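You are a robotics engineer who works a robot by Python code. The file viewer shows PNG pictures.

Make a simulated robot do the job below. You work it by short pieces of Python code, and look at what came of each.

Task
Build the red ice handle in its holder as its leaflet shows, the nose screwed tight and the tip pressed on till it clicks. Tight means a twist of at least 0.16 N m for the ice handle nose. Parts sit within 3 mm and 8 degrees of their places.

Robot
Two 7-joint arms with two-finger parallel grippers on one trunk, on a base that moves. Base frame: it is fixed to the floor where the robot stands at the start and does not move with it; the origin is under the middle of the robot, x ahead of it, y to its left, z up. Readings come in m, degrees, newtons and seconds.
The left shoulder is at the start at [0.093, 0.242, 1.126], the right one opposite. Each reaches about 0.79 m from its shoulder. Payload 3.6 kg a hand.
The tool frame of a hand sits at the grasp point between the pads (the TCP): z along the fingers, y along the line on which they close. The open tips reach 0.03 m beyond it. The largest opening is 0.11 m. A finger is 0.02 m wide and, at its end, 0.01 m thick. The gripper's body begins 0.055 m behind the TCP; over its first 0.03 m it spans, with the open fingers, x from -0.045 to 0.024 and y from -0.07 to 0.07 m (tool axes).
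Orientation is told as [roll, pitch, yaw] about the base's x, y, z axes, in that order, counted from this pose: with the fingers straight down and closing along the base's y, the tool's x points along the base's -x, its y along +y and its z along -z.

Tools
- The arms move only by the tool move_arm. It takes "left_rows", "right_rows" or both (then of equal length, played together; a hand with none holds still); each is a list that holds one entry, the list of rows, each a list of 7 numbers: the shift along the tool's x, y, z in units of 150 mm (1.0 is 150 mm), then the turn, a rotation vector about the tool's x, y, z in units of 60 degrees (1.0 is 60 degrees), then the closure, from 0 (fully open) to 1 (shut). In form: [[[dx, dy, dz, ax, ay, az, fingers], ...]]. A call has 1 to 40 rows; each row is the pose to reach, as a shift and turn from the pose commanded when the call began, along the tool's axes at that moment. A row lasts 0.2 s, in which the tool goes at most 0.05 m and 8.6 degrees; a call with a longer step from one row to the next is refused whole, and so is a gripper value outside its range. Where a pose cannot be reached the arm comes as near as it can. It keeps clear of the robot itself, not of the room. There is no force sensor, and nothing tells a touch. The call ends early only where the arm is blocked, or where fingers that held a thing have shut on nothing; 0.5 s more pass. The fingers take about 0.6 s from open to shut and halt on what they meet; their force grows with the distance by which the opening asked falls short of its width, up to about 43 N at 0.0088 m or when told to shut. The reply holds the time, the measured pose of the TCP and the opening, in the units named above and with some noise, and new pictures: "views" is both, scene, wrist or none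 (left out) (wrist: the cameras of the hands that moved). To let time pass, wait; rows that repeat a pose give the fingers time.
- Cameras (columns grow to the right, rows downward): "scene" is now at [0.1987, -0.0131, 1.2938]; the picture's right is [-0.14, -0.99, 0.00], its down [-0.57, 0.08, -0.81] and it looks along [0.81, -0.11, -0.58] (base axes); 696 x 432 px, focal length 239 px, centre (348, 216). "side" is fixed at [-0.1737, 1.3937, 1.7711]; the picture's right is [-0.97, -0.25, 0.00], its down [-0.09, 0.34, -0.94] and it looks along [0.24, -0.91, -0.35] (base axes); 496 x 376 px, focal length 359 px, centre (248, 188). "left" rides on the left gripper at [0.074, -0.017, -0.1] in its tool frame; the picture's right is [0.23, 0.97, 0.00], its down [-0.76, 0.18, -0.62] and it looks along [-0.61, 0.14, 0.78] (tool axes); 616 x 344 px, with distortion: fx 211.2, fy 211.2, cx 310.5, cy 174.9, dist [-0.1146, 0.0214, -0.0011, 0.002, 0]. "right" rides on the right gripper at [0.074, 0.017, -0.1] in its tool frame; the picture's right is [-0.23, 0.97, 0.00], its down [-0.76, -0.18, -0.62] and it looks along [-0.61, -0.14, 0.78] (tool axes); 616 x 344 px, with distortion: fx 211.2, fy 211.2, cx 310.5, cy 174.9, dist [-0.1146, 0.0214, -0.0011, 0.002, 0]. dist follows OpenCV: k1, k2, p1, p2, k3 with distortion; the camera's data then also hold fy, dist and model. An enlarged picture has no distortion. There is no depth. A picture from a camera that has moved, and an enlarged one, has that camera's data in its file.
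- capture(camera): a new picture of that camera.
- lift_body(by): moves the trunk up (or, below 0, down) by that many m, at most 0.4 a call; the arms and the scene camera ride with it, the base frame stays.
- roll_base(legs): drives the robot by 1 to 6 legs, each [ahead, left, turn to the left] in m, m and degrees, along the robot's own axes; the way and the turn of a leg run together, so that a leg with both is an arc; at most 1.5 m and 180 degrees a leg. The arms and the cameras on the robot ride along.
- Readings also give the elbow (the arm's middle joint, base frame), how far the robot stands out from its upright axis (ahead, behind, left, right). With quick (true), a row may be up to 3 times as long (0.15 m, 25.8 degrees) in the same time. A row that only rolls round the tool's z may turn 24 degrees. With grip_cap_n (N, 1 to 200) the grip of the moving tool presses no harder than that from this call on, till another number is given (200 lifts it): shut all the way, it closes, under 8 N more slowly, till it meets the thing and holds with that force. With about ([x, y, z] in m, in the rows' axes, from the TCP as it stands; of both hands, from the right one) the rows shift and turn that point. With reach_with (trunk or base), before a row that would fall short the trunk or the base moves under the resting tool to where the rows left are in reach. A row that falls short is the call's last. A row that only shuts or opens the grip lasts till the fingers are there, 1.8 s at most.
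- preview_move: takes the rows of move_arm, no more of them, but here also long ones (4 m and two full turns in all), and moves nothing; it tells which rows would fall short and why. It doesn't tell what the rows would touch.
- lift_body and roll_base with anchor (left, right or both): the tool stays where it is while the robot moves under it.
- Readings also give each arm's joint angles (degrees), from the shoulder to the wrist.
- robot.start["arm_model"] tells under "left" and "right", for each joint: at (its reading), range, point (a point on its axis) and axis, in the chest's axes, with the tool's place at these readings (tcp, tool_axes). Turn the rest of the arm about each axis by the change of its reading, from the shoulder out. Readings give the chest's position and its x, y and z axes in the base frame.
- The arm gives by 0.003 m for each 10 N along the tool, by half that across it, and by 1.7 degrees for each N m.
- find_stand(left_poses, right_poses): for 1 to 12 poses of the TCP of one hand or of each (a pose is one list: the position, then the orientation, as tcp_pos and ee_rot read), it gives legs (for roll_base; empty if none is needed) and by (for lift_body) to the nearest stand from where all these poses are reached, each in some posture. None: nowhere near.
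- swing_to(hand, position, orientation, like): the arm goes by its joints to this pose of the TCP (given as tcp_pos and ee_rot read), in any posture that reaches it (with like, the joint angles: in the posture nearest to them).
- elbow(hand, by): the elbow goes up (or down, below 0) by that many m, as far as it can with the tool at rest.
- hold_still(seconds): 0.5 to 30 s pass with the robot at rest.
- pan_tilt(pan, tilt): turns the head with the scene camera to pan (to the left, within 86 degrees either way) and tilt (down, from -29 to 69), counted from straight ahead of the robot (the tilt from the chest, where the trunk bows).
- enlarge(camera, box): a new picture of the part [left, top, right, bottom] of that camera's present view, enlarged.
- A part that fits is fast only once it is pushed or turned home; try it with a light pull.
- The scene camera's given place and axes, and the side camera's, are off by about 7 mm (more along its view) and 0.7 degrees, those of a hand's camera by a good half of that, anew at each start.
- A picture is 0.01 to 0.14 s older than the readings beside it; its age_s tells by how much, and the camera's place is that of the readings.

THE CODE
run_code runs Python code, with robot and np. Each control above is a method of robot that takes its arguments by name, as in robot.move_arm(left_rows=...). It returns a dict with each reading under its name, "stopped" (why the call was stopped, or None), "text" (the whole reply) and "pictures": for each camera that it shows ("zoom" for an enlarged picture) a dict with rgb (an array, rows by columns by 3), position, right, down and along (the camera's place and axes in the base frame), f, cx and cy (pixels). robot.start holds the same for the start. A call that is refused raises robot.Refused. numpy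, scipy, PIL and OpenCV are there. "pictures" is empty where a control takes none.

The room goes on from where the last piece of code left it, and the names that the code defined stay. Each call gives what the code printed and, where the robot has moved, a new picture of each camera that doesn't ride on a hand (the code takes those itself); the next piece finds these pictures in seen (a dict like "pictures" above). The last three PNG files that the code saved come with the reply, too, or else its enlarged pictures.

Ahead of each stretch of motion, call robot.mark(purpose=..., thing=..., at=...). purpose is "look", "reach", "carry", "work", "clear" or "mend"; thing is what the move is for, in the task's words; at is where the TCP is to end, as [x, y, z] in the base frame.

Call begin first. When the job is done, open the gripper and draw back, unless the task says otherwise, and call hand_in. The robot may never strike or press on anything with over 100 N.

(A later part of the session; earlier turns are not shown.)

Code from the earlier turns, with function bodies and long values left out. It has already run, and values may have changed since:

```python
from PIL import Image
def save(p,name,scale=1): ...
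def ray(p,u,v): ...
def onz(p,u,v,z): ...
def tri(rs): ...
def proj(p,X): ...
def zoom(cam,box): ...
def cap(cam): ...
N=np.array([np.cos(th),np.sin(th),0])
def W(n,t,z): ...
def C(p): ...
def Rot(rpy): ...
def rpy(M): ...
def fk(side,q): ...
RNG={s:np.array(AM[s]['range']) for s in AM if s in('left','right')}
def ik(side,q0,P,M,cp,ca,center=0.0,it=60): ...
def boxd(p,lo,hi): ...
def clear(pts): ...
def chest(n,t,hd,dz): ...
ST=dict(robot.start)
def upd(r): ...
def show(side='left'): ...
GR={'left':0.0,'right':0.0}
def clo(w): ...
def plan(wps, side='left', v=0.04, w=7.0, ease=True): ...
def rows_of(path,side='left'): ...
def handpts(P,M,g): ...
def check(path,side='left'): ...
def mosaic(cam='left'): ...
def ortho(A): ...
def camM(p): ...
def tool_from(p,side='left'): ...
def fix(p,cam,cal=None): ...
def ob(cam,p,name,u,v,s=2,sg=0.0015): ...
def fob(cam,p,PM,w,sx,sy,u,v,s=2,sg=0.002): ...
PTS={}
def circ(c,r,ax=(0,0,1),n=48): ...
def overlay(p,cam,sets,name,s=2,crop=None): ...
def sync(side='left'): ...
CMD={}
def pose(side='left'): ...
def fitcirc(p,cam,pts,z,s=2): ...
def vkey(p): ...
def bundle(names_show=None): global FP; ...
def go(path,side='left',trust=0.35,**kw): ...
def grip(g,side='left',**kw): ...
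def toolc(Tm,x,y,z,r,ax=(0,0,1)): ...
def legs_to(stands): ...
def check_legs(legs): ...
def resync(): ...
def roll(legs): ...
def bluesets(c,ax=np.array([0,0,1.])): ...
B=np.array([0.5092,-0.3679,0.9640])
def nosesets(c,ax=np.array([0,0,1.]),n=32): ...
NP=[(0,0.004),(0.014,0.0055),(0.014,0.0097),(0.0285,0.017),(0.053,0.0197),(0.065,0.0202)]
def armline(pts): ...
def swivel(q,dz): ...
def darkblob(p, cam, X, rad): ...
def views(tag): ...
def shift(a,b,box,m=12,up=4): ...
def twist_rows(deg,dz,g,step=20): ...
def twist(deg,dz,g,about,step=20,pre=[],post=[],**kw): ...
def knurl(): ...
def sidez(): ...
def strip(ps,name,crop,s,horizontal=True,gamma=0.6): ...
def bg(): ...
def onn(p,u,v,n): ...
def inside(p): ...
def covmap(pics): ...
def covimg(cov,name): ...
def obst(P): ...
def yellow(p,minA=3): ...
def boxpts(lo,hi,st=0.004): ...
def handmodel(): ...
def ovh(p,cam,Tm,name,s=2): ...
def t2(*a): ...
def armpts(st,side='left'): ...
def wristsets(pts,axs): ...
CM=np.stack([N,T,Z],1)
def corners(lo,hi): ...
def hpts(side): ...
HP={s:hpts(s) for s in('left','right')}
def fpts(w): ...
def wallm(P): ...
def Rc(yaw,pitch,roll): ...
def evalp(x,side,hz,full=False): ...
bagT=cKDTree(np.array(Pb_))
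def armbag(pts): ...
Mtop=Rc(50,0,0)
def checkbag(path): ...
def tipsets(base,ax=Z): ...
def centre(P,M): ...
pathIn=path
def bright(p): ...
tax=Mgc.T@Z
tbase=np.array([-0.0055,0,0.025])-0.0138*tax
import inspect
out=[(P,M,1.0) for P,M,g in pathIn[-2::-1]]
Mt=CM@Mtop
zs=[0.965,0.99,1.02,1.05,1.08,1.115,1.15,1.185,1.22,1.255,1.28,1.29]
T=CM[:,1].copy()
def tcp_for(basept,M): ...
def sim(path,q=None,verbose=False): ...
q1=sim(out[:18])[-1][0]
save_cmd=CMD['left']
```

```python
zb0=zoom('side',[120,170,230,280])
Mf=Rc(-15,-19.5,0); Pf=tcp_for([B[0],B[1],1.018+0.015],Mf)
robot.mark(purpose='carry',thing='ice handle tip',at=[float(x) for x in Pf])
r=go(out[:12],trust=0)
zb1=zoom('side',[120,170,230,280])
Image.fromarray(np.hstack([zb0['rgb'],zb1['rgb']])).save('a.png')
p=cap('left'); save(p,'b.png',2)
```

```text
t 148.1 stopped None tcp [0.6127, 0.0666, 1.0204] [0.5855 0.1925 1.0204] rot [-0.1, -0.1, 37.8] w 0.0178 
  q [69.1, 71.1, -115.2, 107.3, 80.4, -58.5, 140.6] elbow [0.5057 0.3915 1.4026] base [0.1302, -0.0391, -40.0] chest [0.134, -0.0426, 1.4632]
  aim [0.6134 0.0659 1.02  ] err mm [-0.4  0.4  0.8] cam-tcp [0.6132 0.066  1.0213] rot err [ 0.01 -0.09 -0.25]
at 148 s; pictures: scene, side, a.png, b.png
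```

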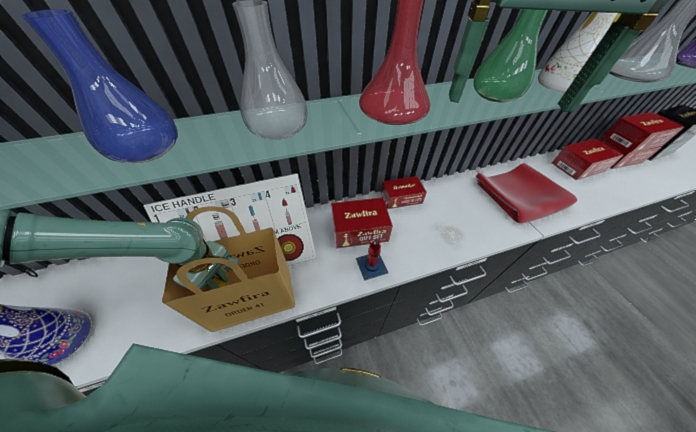

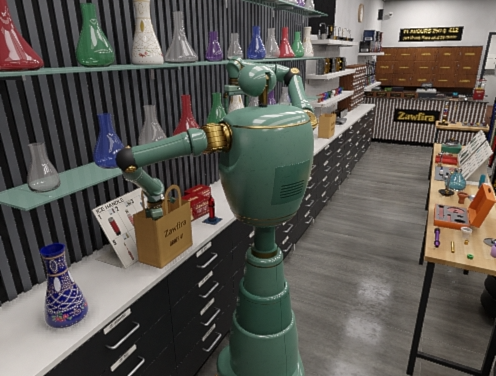

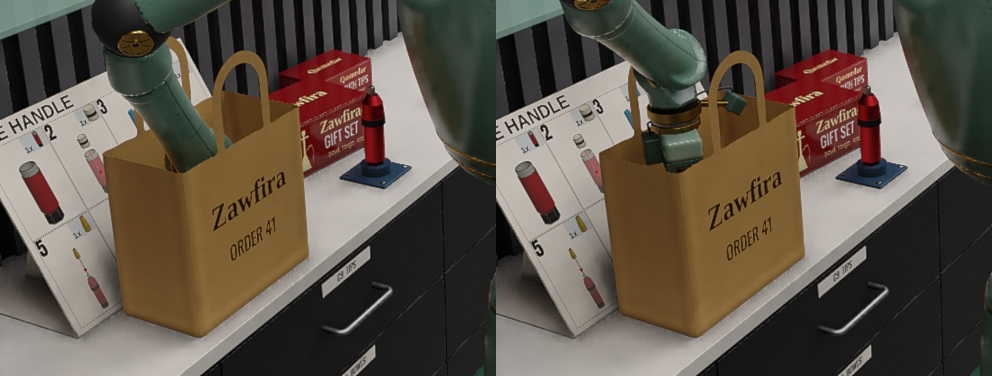

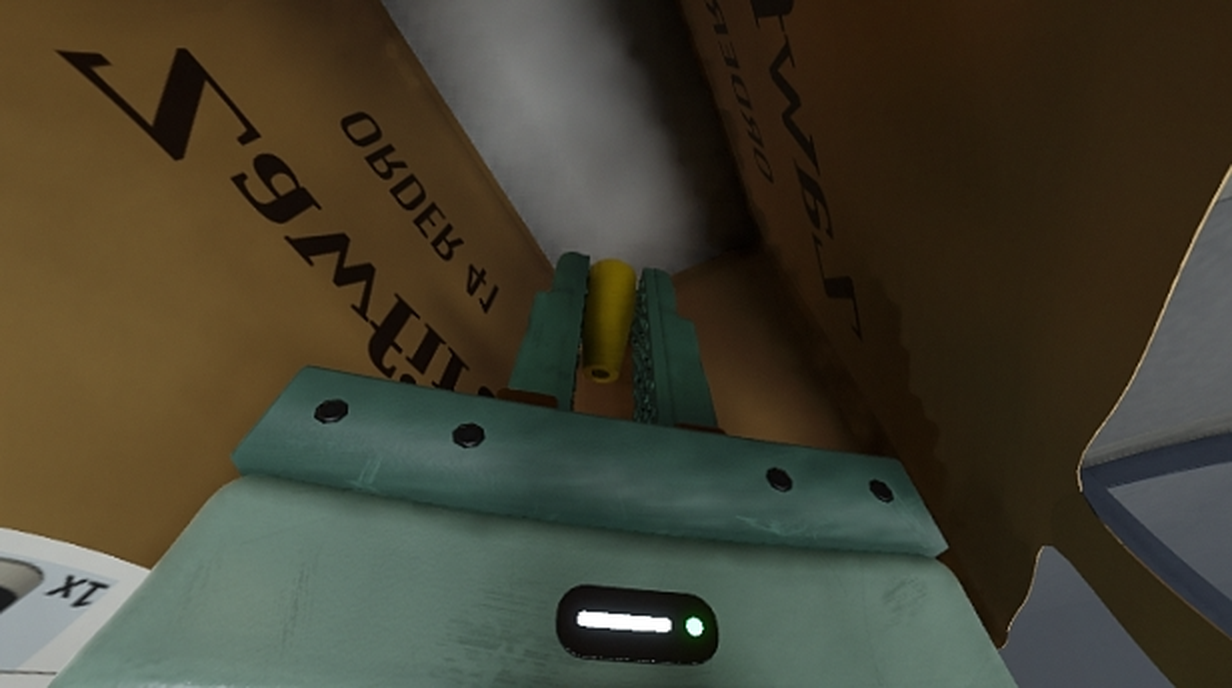

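```python
Ph=tcp_for([B[0],B[1],1.018+0.06],Mf)
pa=plan([(W(0.5865,0.192,1.10),Mt,1.0),(W(0.586,0.192,1.17),Mt,1.0),(W(0.585,0.186,1.22),Mt,1.0),(W(0.574,0.125,1.268),Rc(46,0,0),1.0),(W(0.54,0.0,1.268),Rc(27,-7,0),1.0),(W(0.545,-0.17,1.215),Rc(-3,-16,0),1.0),(Ph,Mf,1.0)],v=0.04)
res=sim(pa,verbose=True)
for P,M,g in pa:
    H=np.vstack([HP['left'],fpts(0.019),np.vstack(tipsets(tbase,tax))])@M.T+P
    print(round(bagT.query(H@CM)[0].min()*1000,1),end=' ')
print(); print(robot.preview_move(left_rows=[rows_of(pa)])['text'])
```

```text
[0.586 0.192 1.039] [  71.   73. -115.  110.   83.  -62.  141.] 0.0 elb [0.5   0.398 1.413] wr [0.586 0.192 1.229] [ 24.  41. 164.  24.] (-0.055, 'wrist', 'handles') (0.0, 'bag')
[0.586 0.192 1.078] [  76.   77. -113.  115.   88.  -69.  141.] 0.0 elb [0.489 0.412 1.428] wr [0.587 0.192 1.268] [ 41.  58. 185.  23.] (-0.055, 'wrist', 'handles') (0.0, 'bag')
[0.586 0.192 1.116] [  81.   81. -111.  120.   93.  -76.  142.] 0.0 elb [0.477 0.425 1.439] wr [0.587 0.192 1.306] [ 67.  84. 205.  23.] (-0.034, 'wrist', 'handles') (0.0, 'bag')
[0.586 0.192 1.154] [  85.   84. -109.  123.  100.  -83.  144.] 0.0 elb [0.467 0.434 1.448] wr [0.586 0.192 1.344] [ 99. 116. 224.  24.] (0.004, 'wrist', 'handles') (0.0, 'handles')
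[0.586 0.191 1.193] [  90.   86. -106.  126.  107.  -92.  146.] 0.0 elb [0.459 0.441 1.454] wr [0.586 0.191 1.383] [133. 150. 239.  24.] (0.019, 'wrist', 'shelf') (0.0, 'handles')
[0.584 0.182 1.23 ] [  94.   86. -103.  128.  115.  -99.  152.] 0.0 elb [0.46  0.44  1.459] wr [0.584 0.182 1.42 ] [165. 182. 250.  26.] (0.021, 'wrist', 'shelf') (0.0, 'handles')
[0.58  0.155 1.257] [  97.   82. -101.  129.  121. -104.  163.] 0.0 elb [0.478 0.425 1.466] wr [0.58  0.155 1.447] [187. 204. 250.  30.] (0.025, 'wrist', 'shelf') (0.0, 'handles')
[0.573 0.12  1.268] [ 102.   75. -103.  129.  123. -104.  172.] 0.0 elb [0.503 0.4   1.477] wr [0.572 0.119 1.458] [197. 213. 246.  38.] (0.033, 'wrist', 'shelf') (0.0, 'shelf')
[0.562 0.083 1.268] [ 115.   64. -120.  130.  121.  -96.  171.] 0.0 elb [0.529 0.36  1.516] wr [0.556 0.077 1.458] [201. 217. 255.  53.] (0.048, 'wrist', 'shelf') (0.007, 'handles')
[0.55  0.047 1.268] [ 116.   55. -121.  130.  120.  -92.  172.] 0.0 elb [0.548 0.315 1.537] wr [0.539 0.037 1.457] [210. 226. 257.  45.] (0.057, 'upper', 'shelf') (0.013, 'handles')
[0.541 0.009 1.268] [ 116.   45. -120.  127.  120.  -90.  172.] 0.0 elb [0.561 0.267 1.55 ] wr [ 0.524 -0.004  1.457] [224. 239. 260.  42.] (0.044, 'upper', 'shelf') (0.041, 'shelf')
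[ 0.539 -0.028  1.266] [ 114.   37. -118.  123.  119.  -90.  170.] 0.0 elb [0.569 0.223 1.553] wr [ 0.515 -0.043  1.454] [241. 251. 261.  40.] (0.036, 'upper', 'shelf') (0.049, 'shelf')
[ 0.538 -0.066  1.258] [ 111.   30. -117.  118.  118.  -90.  167.] 0.0 elb [0.572 0.182 1.549] wr [ 0.507 -0.08   1.445] [255. 258. 255.  38.] (0.033, 'upper', 'shelf') (0.057, 'shelf')
[ 0.539 -0.102  1.247] [ 108.   23. -115.  112.  116.  -90.  163.] 0.0 elb [0.571 0.144 1.538] wr [ 0.501 -0.116  1.432] [269. 261. 248.  39.] (0.034, 'upper', 'shelf') (0.064, 'shelf')
[ 0.541 -0.138  1.232] [ 104.   17. -114.  105.  113.  -91.  158.] 0.0 elb [0.567 0.11  1.523] wr [ 0.496 -0.149  1.416] [282. 260. 239.  43.] (0.038, 'upper', 'shelf') (0.07, 'shelf')
[ 0.545 -0.17   1.215] [ 101.   12. -114.   99.  110.  -91.  151.] 0.0 elb [0.562 0.082 1.505] wr [ 0.493 -0.178  1.398] [293. 254. 229.  48.] (0.043, 'upper', 'shelf') (0.076, 'shelf')
[ 0.55  -0.199  1.192] [  96.    8. -113.   91.  106.  -90.  146.] 0.0 elb [0.554 0.058 1.481] wr [ 0.495 -0.204  1.373] [301. 244. 215.  56.] (0.051, 'upper', 'shelf') (0.081, 'shelf')
[ 0.555 -0.224  1.162] [  91.    4. -113.   83.  101.  -88.  140.] 0.0 elb [0.544 0.038 1.454] wr [ 0.496 -0.225  1.343] [300. 231. 199.  62.] (0.061, 'upper', 'shelf') (0.091, 'shelf')
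[ 0.559 -0.244  1.13 ] [  86.   -0. -114.   75.   96.  -85.  134.] 0.0 elb [0.531 0.021 1.426] wr [ 0.497 -0.243  1.31 ] [291. 217. 183.  71.] (0.074, 'upper', 'shelf') (0.081, 'handle')
[ 0.561 -0.253  1.114] [  83.   -2. -114.   70.   94.  -83.  131.] 0.0 elb [0.523 0.013 1.412] wr [ 0.498 -0.25   1.293] [287. 211. 174.  75.] (0.082, 'upper', 'shelf') (0.064, 'handle')
9.1 11.1 10.1 10.5 33.1 44.4 42.6 41.1 43.8 56.8 80.3 110.2 141.2 157.1 173.9 193.2 212.5 219.0 222.1 224.8 
every row is in reach
at 148 s; pictures: scene, side
```

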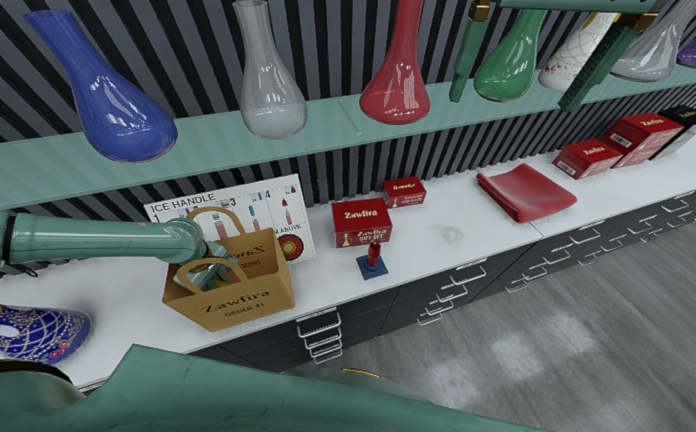

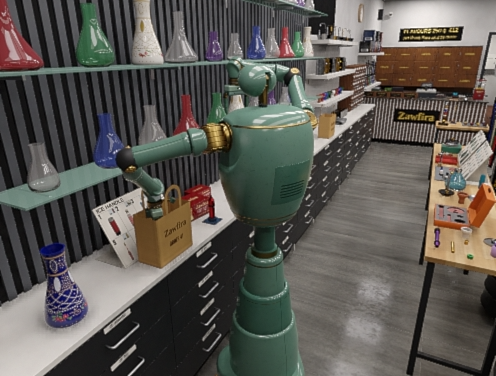

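```python
pa=plan([(W(0.5865,0.192,1.10),Mt,1.0),(W(0.586,0.192,1.16),Mt,1.0),(W(0.5855,0.190,1.20),Mt,1.0),(W(0.578,0.155,1.255),Rc(38,0,0),1.0),(W(0.564,0.10,1.272),Rc(26,-3,0),1.0),(W(0.54,-0.01,1.268),Rc(8,-9,0),1.0),(W(0.545,-0.17,1.215),Rc(-9,-17,0),1.0),(Ph,Mf,1.0)],v=0.04,w=7.5)
res=sim(pa)
for (P,M,g),(q,e,pts) in zip(pa,res):
    H=(np.vstack([HP['left'],fpts(0.019),np.vstack(tipsets(tbase,tax))])@M.T+P)@CM
    print(C(P).round(3),q.round(0),'bag',round(bagT.query(H)[0].min()*1000,1),'hand nmax',H[:,0].max().round(3),'elb',C(pts[3]).round(3),armbag(pts).round(0))
print(robot.preview_move(left_rows=[rows_of(pa)])['text'])
```

```text
[0.586 0.192 1.039] [  71.   73. -115.  110.   83.  -62.  141.] bag 9.1 hand nmax 0.645 elb [0.5   0.398 1.413] [ 24.  41. 164.  24.]
[0.586 0.192 1.078] [  76.   77. -113.  115.   88.  -69.  141.] bag 11.1 hand nmax 0.645 elb [0.489 0.412 1.428] [ 41.  58. 186.  23.]
[0.586 0.192 1.116] [  81.   81. -111.  120.   93.  -76.  142.] bag 10.1 hand nmax 0.645 elb [0.477 0.425 1.439] [ 67.  84. 205.  24.]
[0.586 0.192 1.154] [  85.   84. -109.  123.  100.  -83.  144.] bag 10.6 hand nmax 0.645 elb [0.467 0.435 1.448] [ 99. 116. 224.  24.]
[0.586 0.191 1.193] [  90.   86. -106.  126.  107.  -92.  146.] bag 33.2 hand nmax 0.644 elb [0.459 0.441 1.454] [133. 150. 239.  24.]
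[0.583 0.179 1.229] [  94.   86. -103.  128.  115.  -99.  151.] bag 42.9 hand nmax 0.642 elb [0.462 0.439 1.459] [164. 181. 249.  27.]
[0.578 0.153 1.256] [  97.   82. -101.  129.  121. -104.  158.] bag 40.7 hand nmax 0.636 elb [0.479 0.425 1.466] [186. 203. 249.  33.]
[0.57  0.122 1.269] [  99.   75. -100.  131.  123. -107.  160.] bag 39.1 hand nmax 0.624 elb [0.503 0.401 1.473] [197. 212. 243.  45.]
[0.561 0.087 1.272] [  99.   68. -100.  131.  122. -108.  162.] bag 43.3 hand nmax 0.61 elb [0.528 0.368 1.479] [203. 215. 234.  55.]
[0.551 0.05  1.271] [  99.   59. -100.  131.  121. -108.  163.] bag 57.7 hand nmax 0.594 elb [0.551 0.329 1.484] [210. 216. 225.  45.]
[0.542 0.012 1.269] [  98.   51. -100.  129.  120. -108.  164.] bag 81.7 hand nmax 0.583 elb [0.568 0.286 1.487] [222. 219. 219.  39.]
[ 0.539 -0.026  1.266] [  97.   43. -100.  125.  118. -108.  163.] bag 111.1 hand nmax 0.577 elb [0.578 0.243 1.488] [237. 222. 216.  32.]
[ 0.538 -0.063  1.259] [  96.   35.  -99.  120.  116. -108.  162.] bag 142.0 hand nmax 0.574 elb [0.583 0.203 1.483] [251. 222. 212.  27.]
[ 0.539 -0.1    1.248] [  94.   29.  -99.  114.  113. -108.  160.] bag 157.1 hand nmax 0.571 elb [0.583 0.166 1.474] [264. 219. 205.  27.]
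[ 0.541 -0.136  1.233] [  91.   22.  -99.  108.  109. -108.  156.] bag 173.5 hand nmax 0.57 elb [0.578 0.132 1.46 ] [277. 214. 193.  32.]
[ 0.545 -0.169  1.215] [  88.   17.  -99.  100.  105. -108.  151.] bag 193.1 hand nmax 0.571 elb [0.57  0.102 1.443] [289. 208. 180.  40.]
[ 0.55  -0.199  1.192] [  84.   12.  -98.   92.  100. -106.  146.] bag 212.1 hand nmax 0.575 elb [0.56  0.077 1.422] [297. 199. 165.  50.]
[ 0.555 -0.223  1.162] [  80.    7.  -98.   84.   94. -103.  140.] bag 217.4 hand nmax 0.579 elb [0.546 0.056 1.399] [298. 189. 149.  61.]
[ 0.559 -0.244  1.13 ] [ 75.   3. -98.  75.  88. -98. 134.] bag 221.6 hand nmax 0.582 elb [0.53  0.038 1.377] [290. 180. 134.  71.]
[ 0.561 -0.253  1.114] [ 73.   1. -98.  70.  86. -96. 131.] bag 224.8 hand nmax 0.584 elb [0.521 0.029 1.367] [287. 177. 129.  77.]
every row is in reach
at 148 s; pictures: scene, side
```

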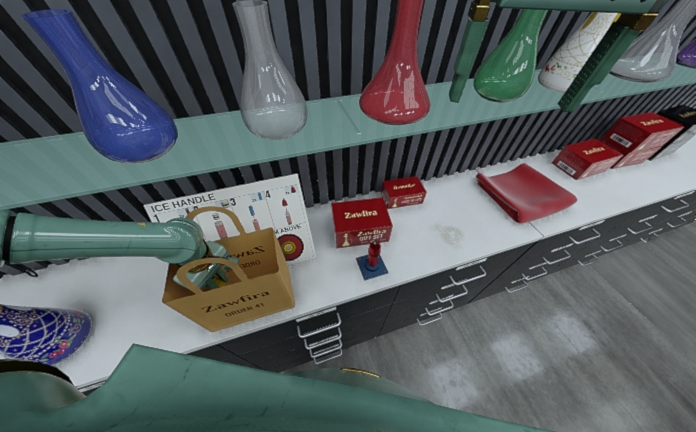

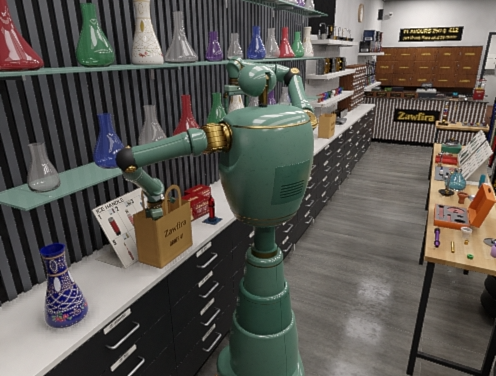

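```python
pb=[(W(0.5865,0.192,zz),Mt,1.0) for zz in (1.035,1.06,1.09,1.12,1.155)]+pa[4:]
robot.mark(purpose='carry',thing='ice handle tip',at=[float(x) for x in Ph])
r=go(pb)
p=cap('left'); TT=tool_from(p); h1=p
print(PTS)
overlay(p,'left',tipsets(TT[0]+TT[1]@tbase,TT[1]@tax)+nosesets(np.array([B[0],B[1],1.0175])),'a.png',s=4,crop=[190,0,430,230])
zb2=zoom('side',[120,170,230,280])
Image.fromarray(np.hstack([zb0['rgb'],zb2['rgb']])).save('b.png')
save(cap('right'),'c.png',1)
```

```text
t 152.8 stopped None tcp [0.4942, -0.3642, 1.113] [ 0.5591 -0.2535  1.113 ] rot [0.3, -19.4, -15.1] w 0.0178 
  q [73.4, 0.0, -99.5, 69.6, 85.7, -94.6, 130.5] elbow [0.5196 0.0274 1.372 ] base [0.1302, -0.0391, -40.0] chest [0.1351, -0.0431, 1.4671]
  aim [ 0.4961 -0.3644  1.1135] err mm [-1.5  0.2 -0.4] cam-tcp [ 0.4951 -0.3642  1.1133] rot err [0.26 0.01 0.06]
{'bBL': array([ 0.5512, -0.3411,  0.8659]), 'bFL': array([ 0.4837, -0.3261,  0.8655]), 'bFR': array([ 0.4683, -0.3949,  0.8662]), 'body': array([ 0.5094, -0.3679,  0.9636]), 'lc': array([0.7208, 0.1953, 0.8628]), 'lfr': array([0.7215, 0.1862, 0.8692]), 'nosetop': array([0.8367, 0.351 , 0.9245]), 'plug': array([0.7   , 0.2894, 0.8817]), 'plug2': array([0.6128, 0.3298, 0.8827]), 'bBR': array([ 0.5363, -0.4097,  0.8663]), 'blue': array([0.9348, 0.2357, 0.9331])}
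at 153 s; pictures: scene, side, a.png, b.png, c.png
```

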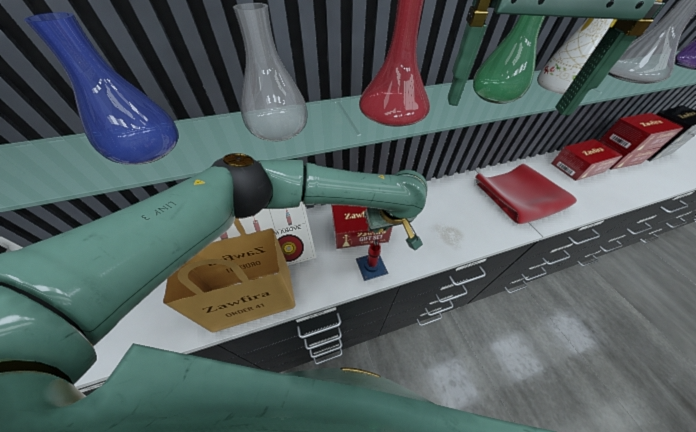

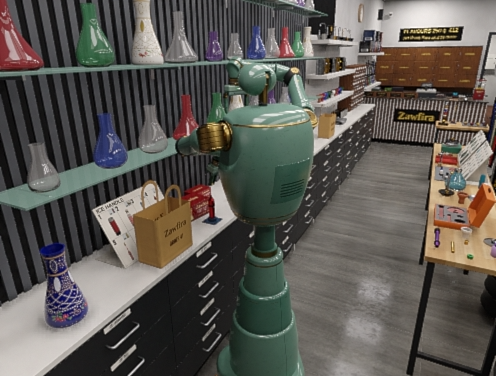

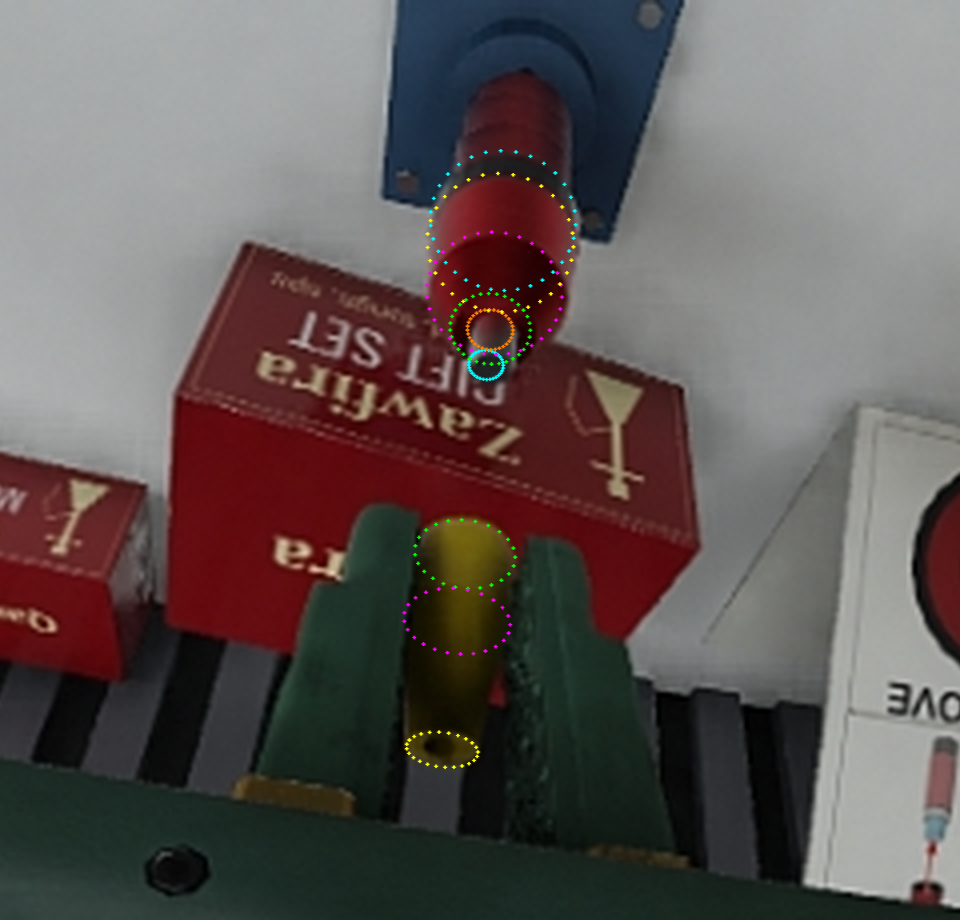

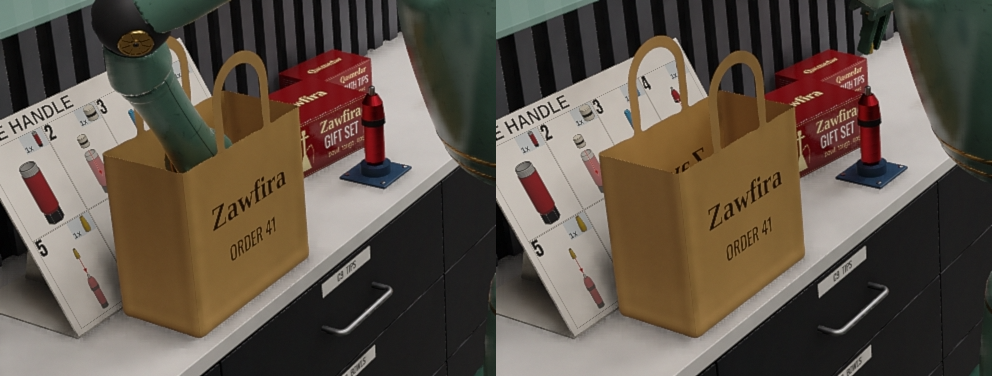

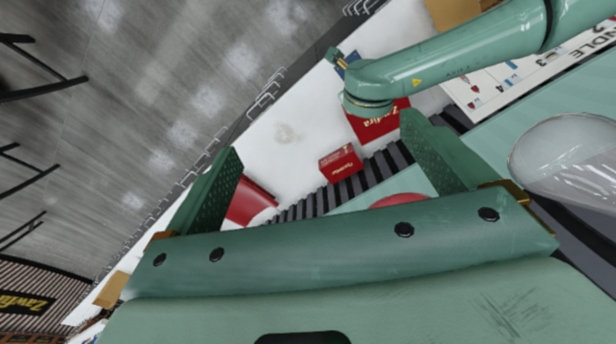

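```python
print(NP)
z1=zoom('left',[262,52,364,110]); h1=cap('left')
overlay(z1,'left',nosesets(np.array([B[0],B[1],1.0175])),'a.png',s=2)
z1t=zoom('left',[240,122,375,198]); TT=tool_from(h1)
overlay(z1t,'left',tipsets(TT[0]+TT[1]@tbase,TT[1]@tax),'b.png',s=2)
s1=zoom('side',[185,168,239,209]); save(s1,'c.png',2)
```

```text
[(0, 0.004), (0.014, 0.0055), (0.014, 0.0097), (0.0285, 0.017), (0.053, 0.0197), (0.065, 0.0202)]
at 153 s; pictures: a.png, b.png, c.png
```

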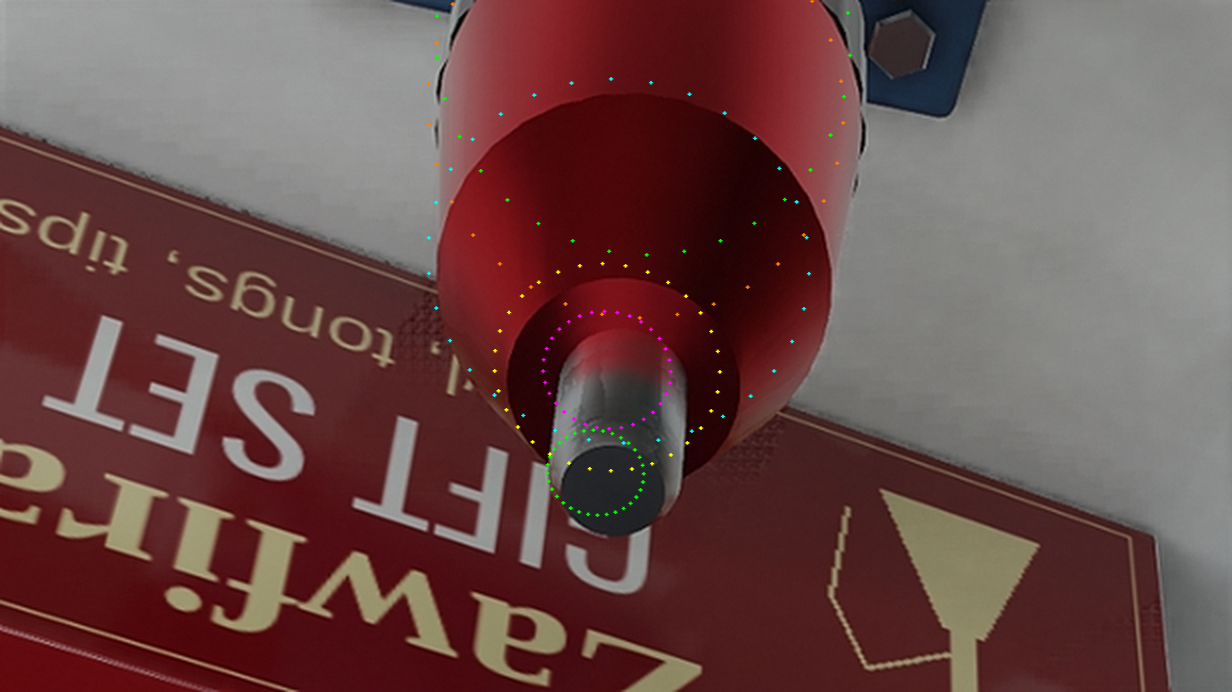

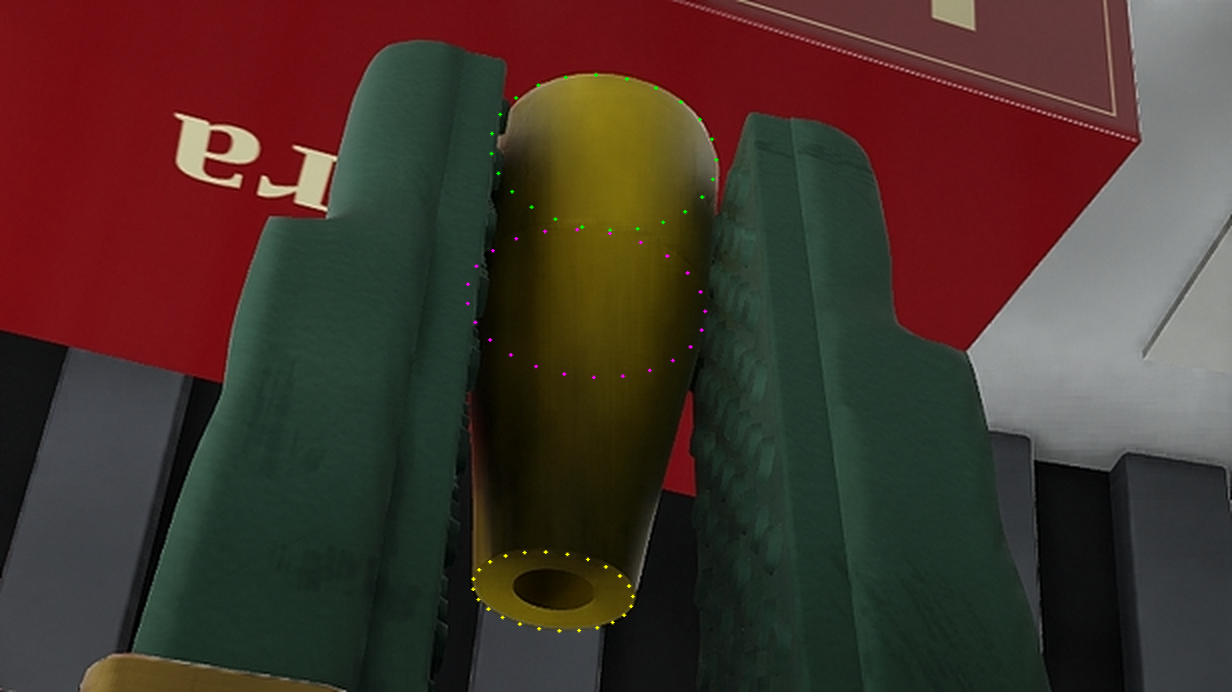

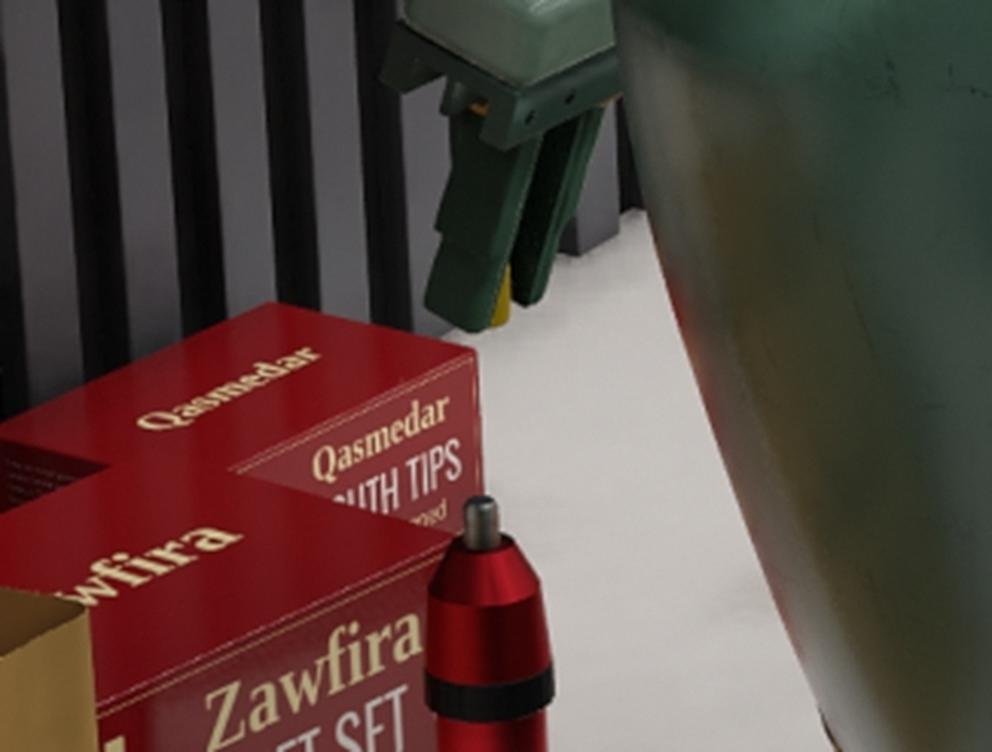

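```python
def px(u,v,s=2): return (u+0.5)/s-0.5,(v+0.5)/s-0.5
q1_=fix(z1,'left')
for zz in (1.016,1.0175,1.019,1.021):
    c=onz(q1_,*px(612.5,490.5),zz)
    a=fitcirc(z1,'left',[(508,385),(622,278),(739,385),(540,309),(705,310),(730,425),(520,430)],zz-0.014)
    b=fitcirc(z1,'left',[(437,275),(630,93),(831,280),(490,148),(775,152),(815,355)],zz-0.0285)
    print(zz,c.round(4),a[0].round(4),round(a[1],5),b[0].round(4),round(b[1],5))
tb=TT[0]+TT[1]@tbase; print('tip base',tb,TT[1]@tax)
overlay(s1,'side',tipsets(tb,TT[1]@tax)+nosesets(onz(q1_,*px(612.5,490.5),1.0175),n=16)+[fpts(0.019)@TT[1].T+TT[0]],'a.png',s=3,crop=[150,60,330,370])
```

```text
1.016 [ 0.5119 -0.3666  1.016 ] [ 0.5118 -0.3667  1.002 ] 0.0101 [ 0.5119 -0.3667  0.9875] 0.01779
1.0175 [ 0.5109 -0.3665  1.0175] [ 0.5108 -0.3665  1.0035] 0.01001 [ 0.511  -0.3665  0.989 ] 0.01766
1.019 [ 0.5098 -0.3664  1.019 ] [ 0.5098 -0.3664  1.005 ] 0.00993 [ 0.5101 -0.3664  0.9905] 0.01752
1.021 [ 0.5083 -0.3662  1.021 ] [ 0.5085 -0.3662  1.007 ] 0.00982 [ 0.5088 -0.3663  0.9925] 0.01734
tip base [ 0.5082 -0.3676  1.0778] [-0.0008 -0.0035  1.    ]
at 153 s; pictures: a.png
```

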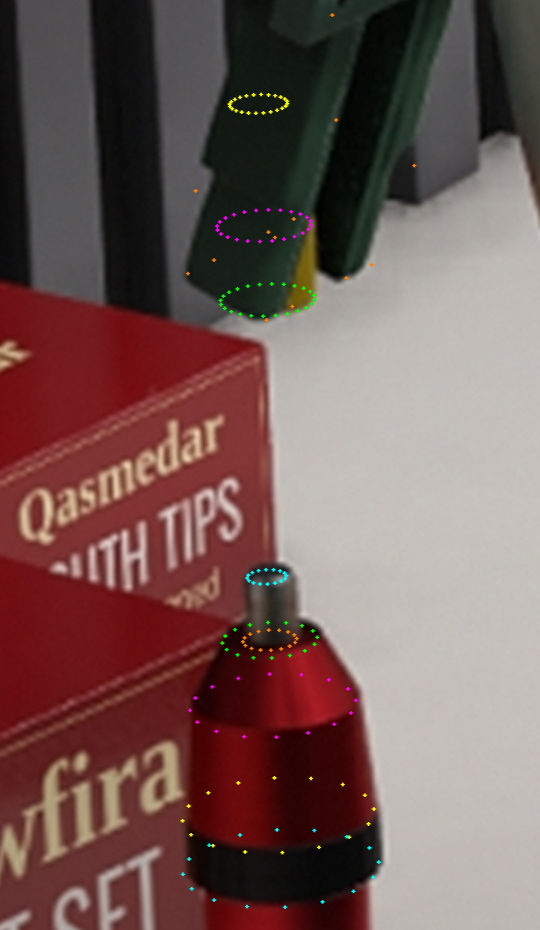

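```python
S=np.array([0.5100,-0.3664,1.0187])
resync(); print(pose()[0],TT[0])
CMD['left']=(0.5*(TT[0]+Ph),pose()[1])
P2=tcp_for(S+[0,0,0.006],Mf)
robot.mark(purpose='carry',thing='ice handle tip',at=[float(x) for x in P2])
r=go(plan([(P2,Mf,1.0)],v=0.02),trust=0)
h2=cap('left'); TT=tool_from(h2); z2=zoom('left',[255,100,360,160])
tb=TT[0]+TT[1]@tbase; print('tip base',tb,TT[1]@tax)
overlay(z2,'left',nosesets(S)+tipsets(tb,TT[1]@tax),'a.png',s=2)
s2=zoom('side',[185,168,239,209])
overlay(s2,'side',tipsets(tb,TT[1]@tax)+nosesets(S,n=16),'b.png',s=4,crop=[170,170,330,370])
```

```text
[ 0.4946 -0.3642  1.1132] [ 0.4951 -0.3642  1.1133]
t 154.1 stopped None tcp [0.4944, -0.3623, 1.0591] [ 0.5589 -0.2516  1.0591] rot [-0.2, -19.7, -15.4] w 0.0178 
  q [67.7, -1.8, -101.2, 62.9, 78.2, -87.3, 126.2] elbow [0.502  0.0241 1.3403] base [0.1302, -0.0391, -40.0] chest [0.1349, -0.0434, 1.4671]
  aim [ 0.4969 -0.3629  1.0602] err mm [-1.8 -0.6 -0.8] cam-tcp [ 0.4958 -0.3646  1.0597] rot err [-0.28 -0.19 -0.43]
tip base [ 0.509  -0.3684  1.0243] [-0.0048  0.006   1.    ]
at 154 s; pictures: scene, side, a.png, b.png
```

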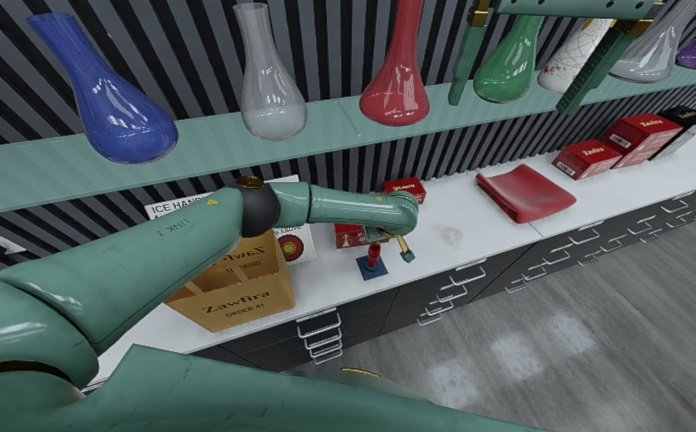

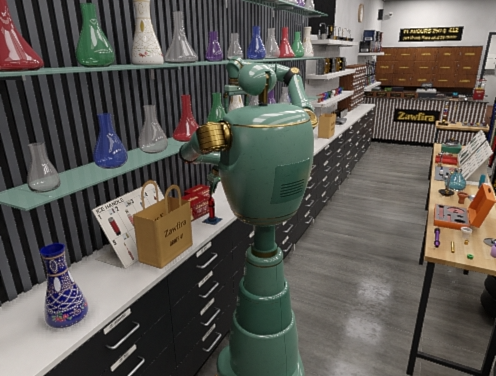

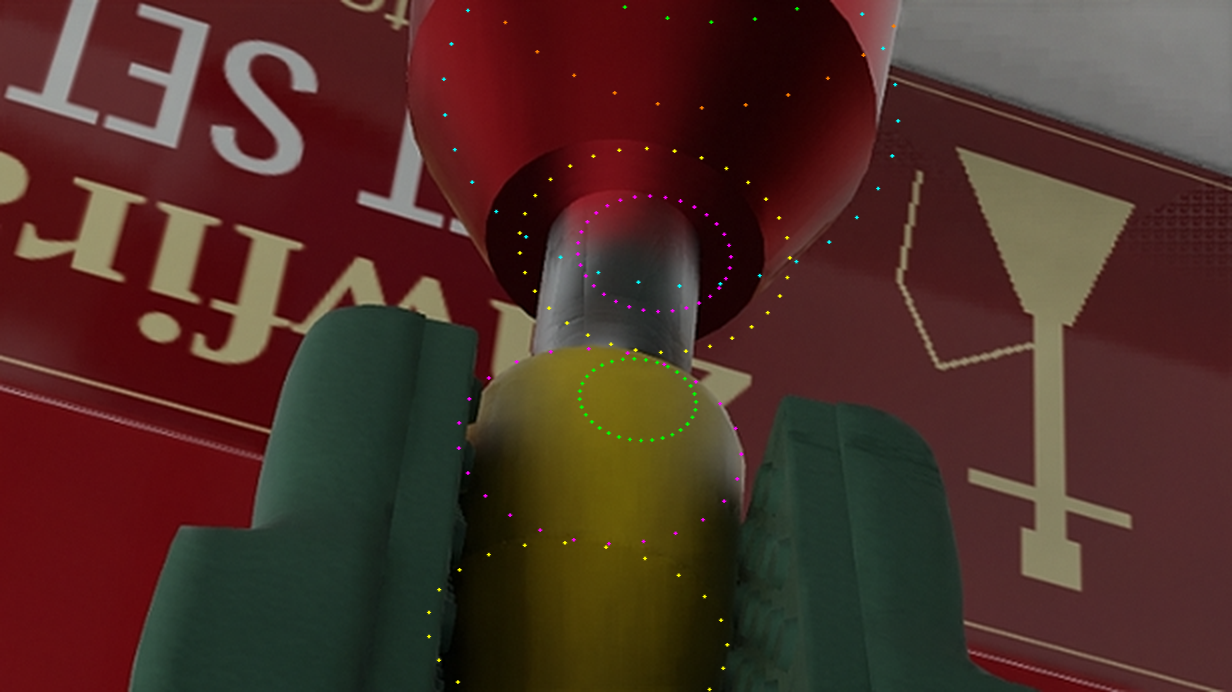

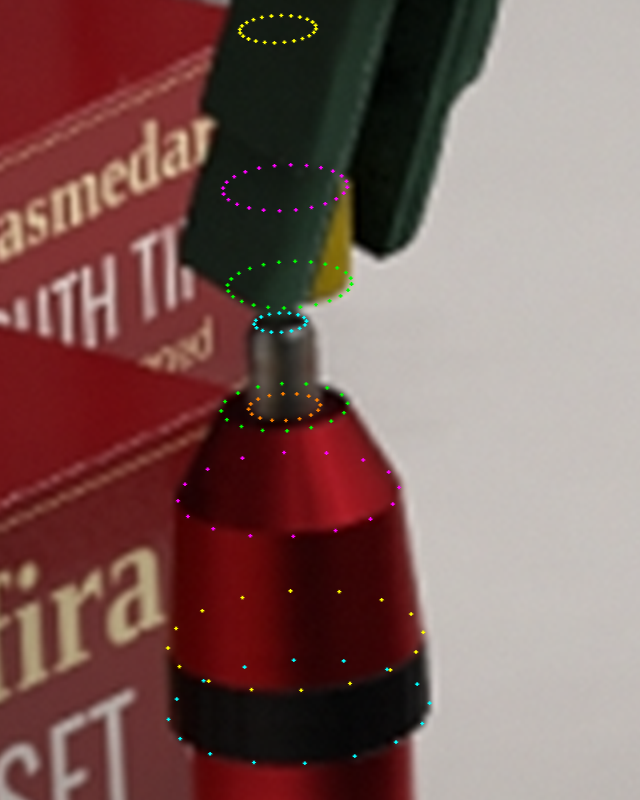

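```python
ring=[(486,238),(625,139),(764,258),(520,170),(730,185),(750,295),(510,290)]
for zz in (1.0175,1.0187,1.020):
    a=fitcirc(z2,'left',ring,zz-0.014)
    print(zz,a[0].round(4),round(a[1],5),round(a[2],5),'stud - tip mm',((a[0]-tb)*1000).round(1))
# side view numbers
qs=fix(s2,'side')
print(proj(qs,np.array([S,S-[0,0,0.014],S+[0,0,0.006],tb])))
im=Image.fromarray(s2['rgb']).crop((200,200,290,310)).resize((900,1100),Image.BICUBIC); im.save('a.png')
zs=zoom('scene',[330,215,446,287]); save(zs,'b.png',2)
```

```text
1.0175 [ 0.5105 -0.3686  1.0035] 0.00994 0.00013 stud - tip mm [  1.6  -0.2 -20.8]
1.0187 [ 0.5094 -0.3684  1.0047] 0.00985 0.00013 stud - tip mm [  0.4   0.  -19.6]
1.02 [ 0.5082 -0.3682  1.006 ] 0.00974 0.00013 stud - tip mm [ -0.8   0.2 -18.3]
[[239.5972 250.1683]
 [240.6229 271.2795]
 [239.1561 241.0888]
 [241.9056 240.6491]]
at 154 s; pictures: a.png, b.png
```

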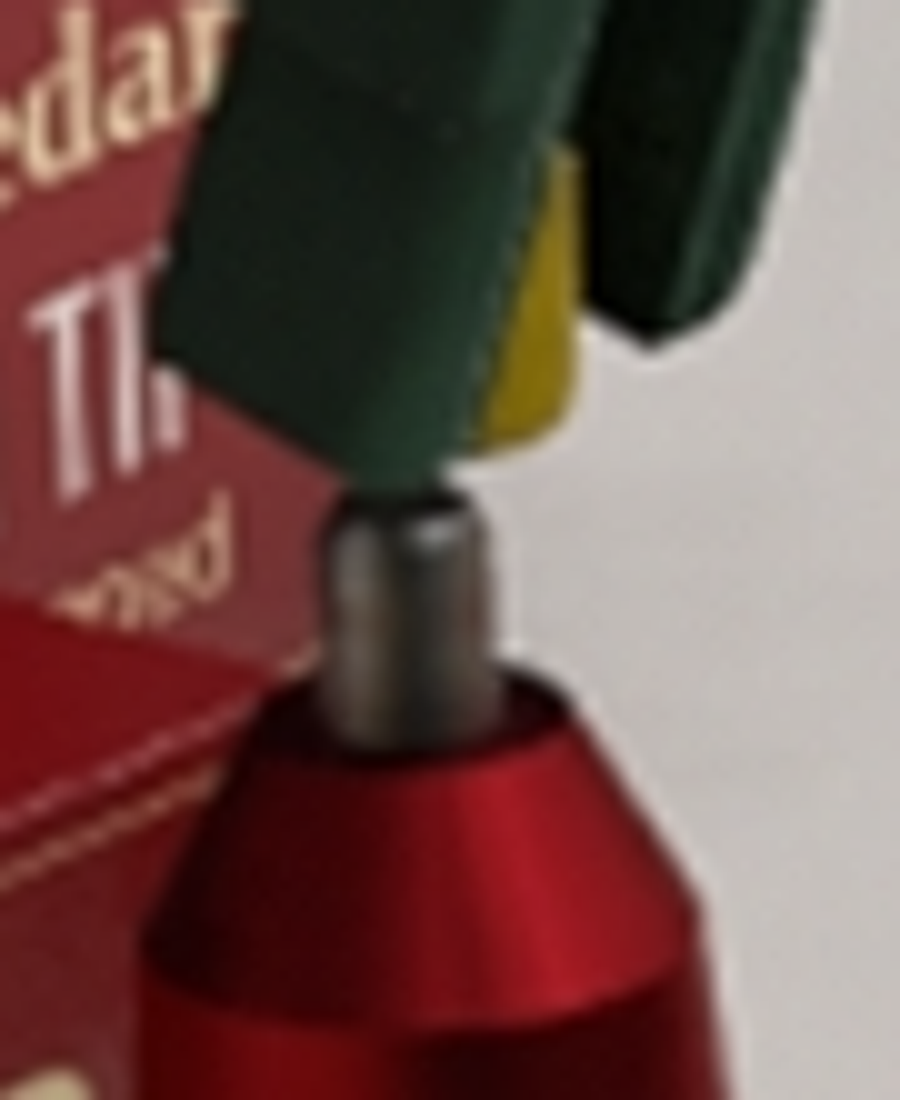

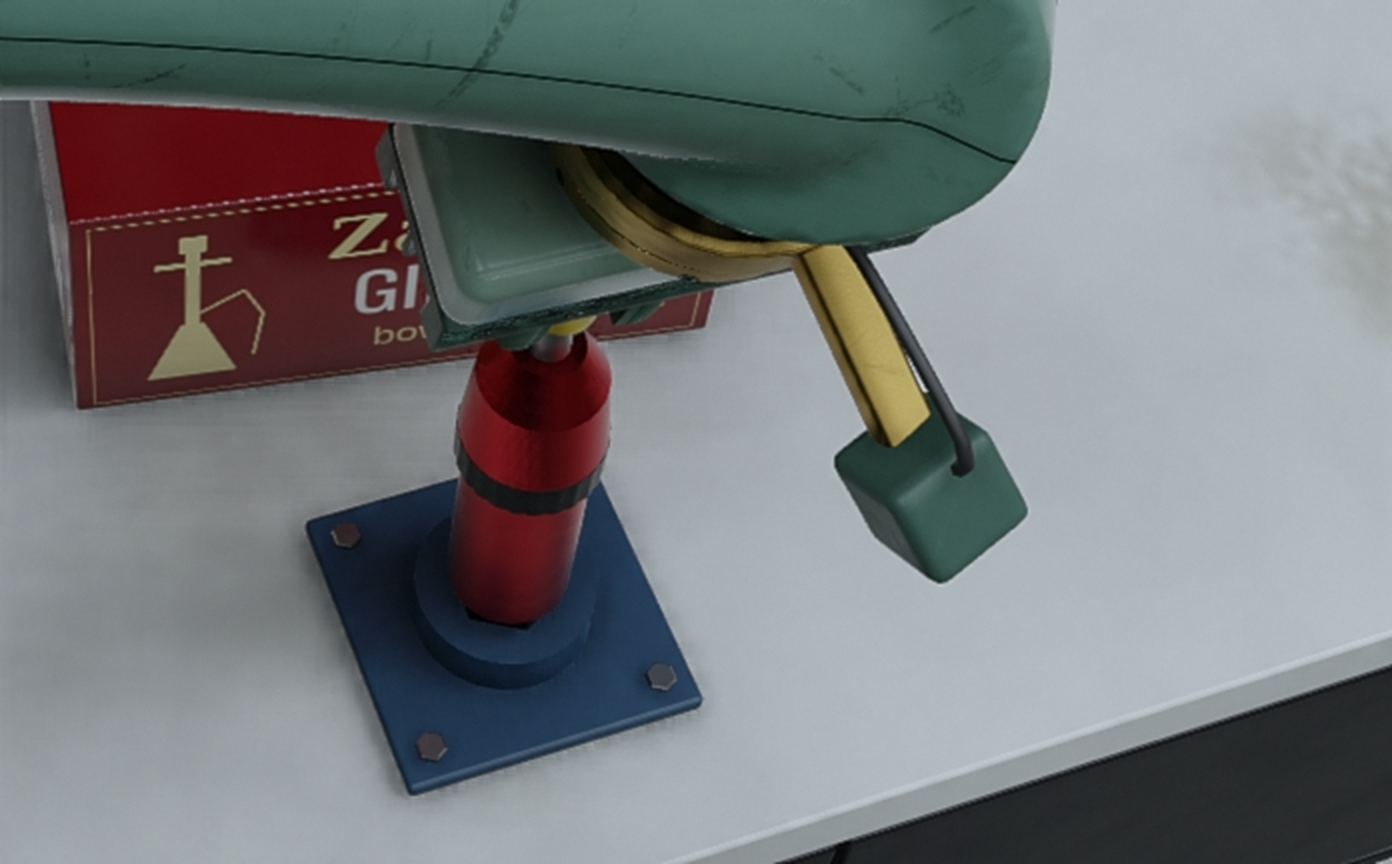

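```python
P0,M0=pose(); d=np.array([0.0014,-0.0001,0])
Pseat=P0+d-[0,0,0.0205]
robot.mark(purpose='carry',thing='ice handle tip',at=[float(x) for x in Pseat])
r=go([(P0+d-[0,0,dz],M0,1.0) for dz in (0.002,0.005,0.008,0.0115)],trust=0)
def look2(tag=''):
    global h2,z2,s2,TT,tb
    h2=cap('left'); TT=tool_from(h2); z2=zoom('left',[235,108,385,192])
    tb=TT[0]+TT[1]@tbase; print('tip base',tb,TT[1]@tax)
    overlay(z2,'left',tipsets(tb,TT[1]@tax),'a.png',s=2)
    s2=zoom('side',[185,168,239,209])
    Image.fromarray(s2['rgb']).crop((200,200,290,310)).resize((720,880),Image.BICUBIC).save('b.png')
look2()
```

```text
t 155.3 stopped None tcp [0.4967, -0.3629, 1.0502] [ 0.5613 -0.2517  1.0502] rot [-0.3, -19.7, -15.4] w 0.0178 
  q [66.5, -2.4, -101.4, 60.5, 76.9, -85.4, 124.7] elbow [0.4993 0.0231 1.3331] base [0.1302, -0.0391, -40.0] chest [0.1346, -0.0432, 1.4672]
  aim [ 0.4983 -0.363   1.0487] err mm [-0.7 -0.3  0.7] cam-tcp [ 0.4986 -0.3637  1.0486] rot err [-0.34 -0.18 -0.42]
tip base [ 0.5118 -0.3675  1.0132] [-0.0048  0.0063  1.    ]
at 155 s; pictures: scene, side, a.png, b.png
```

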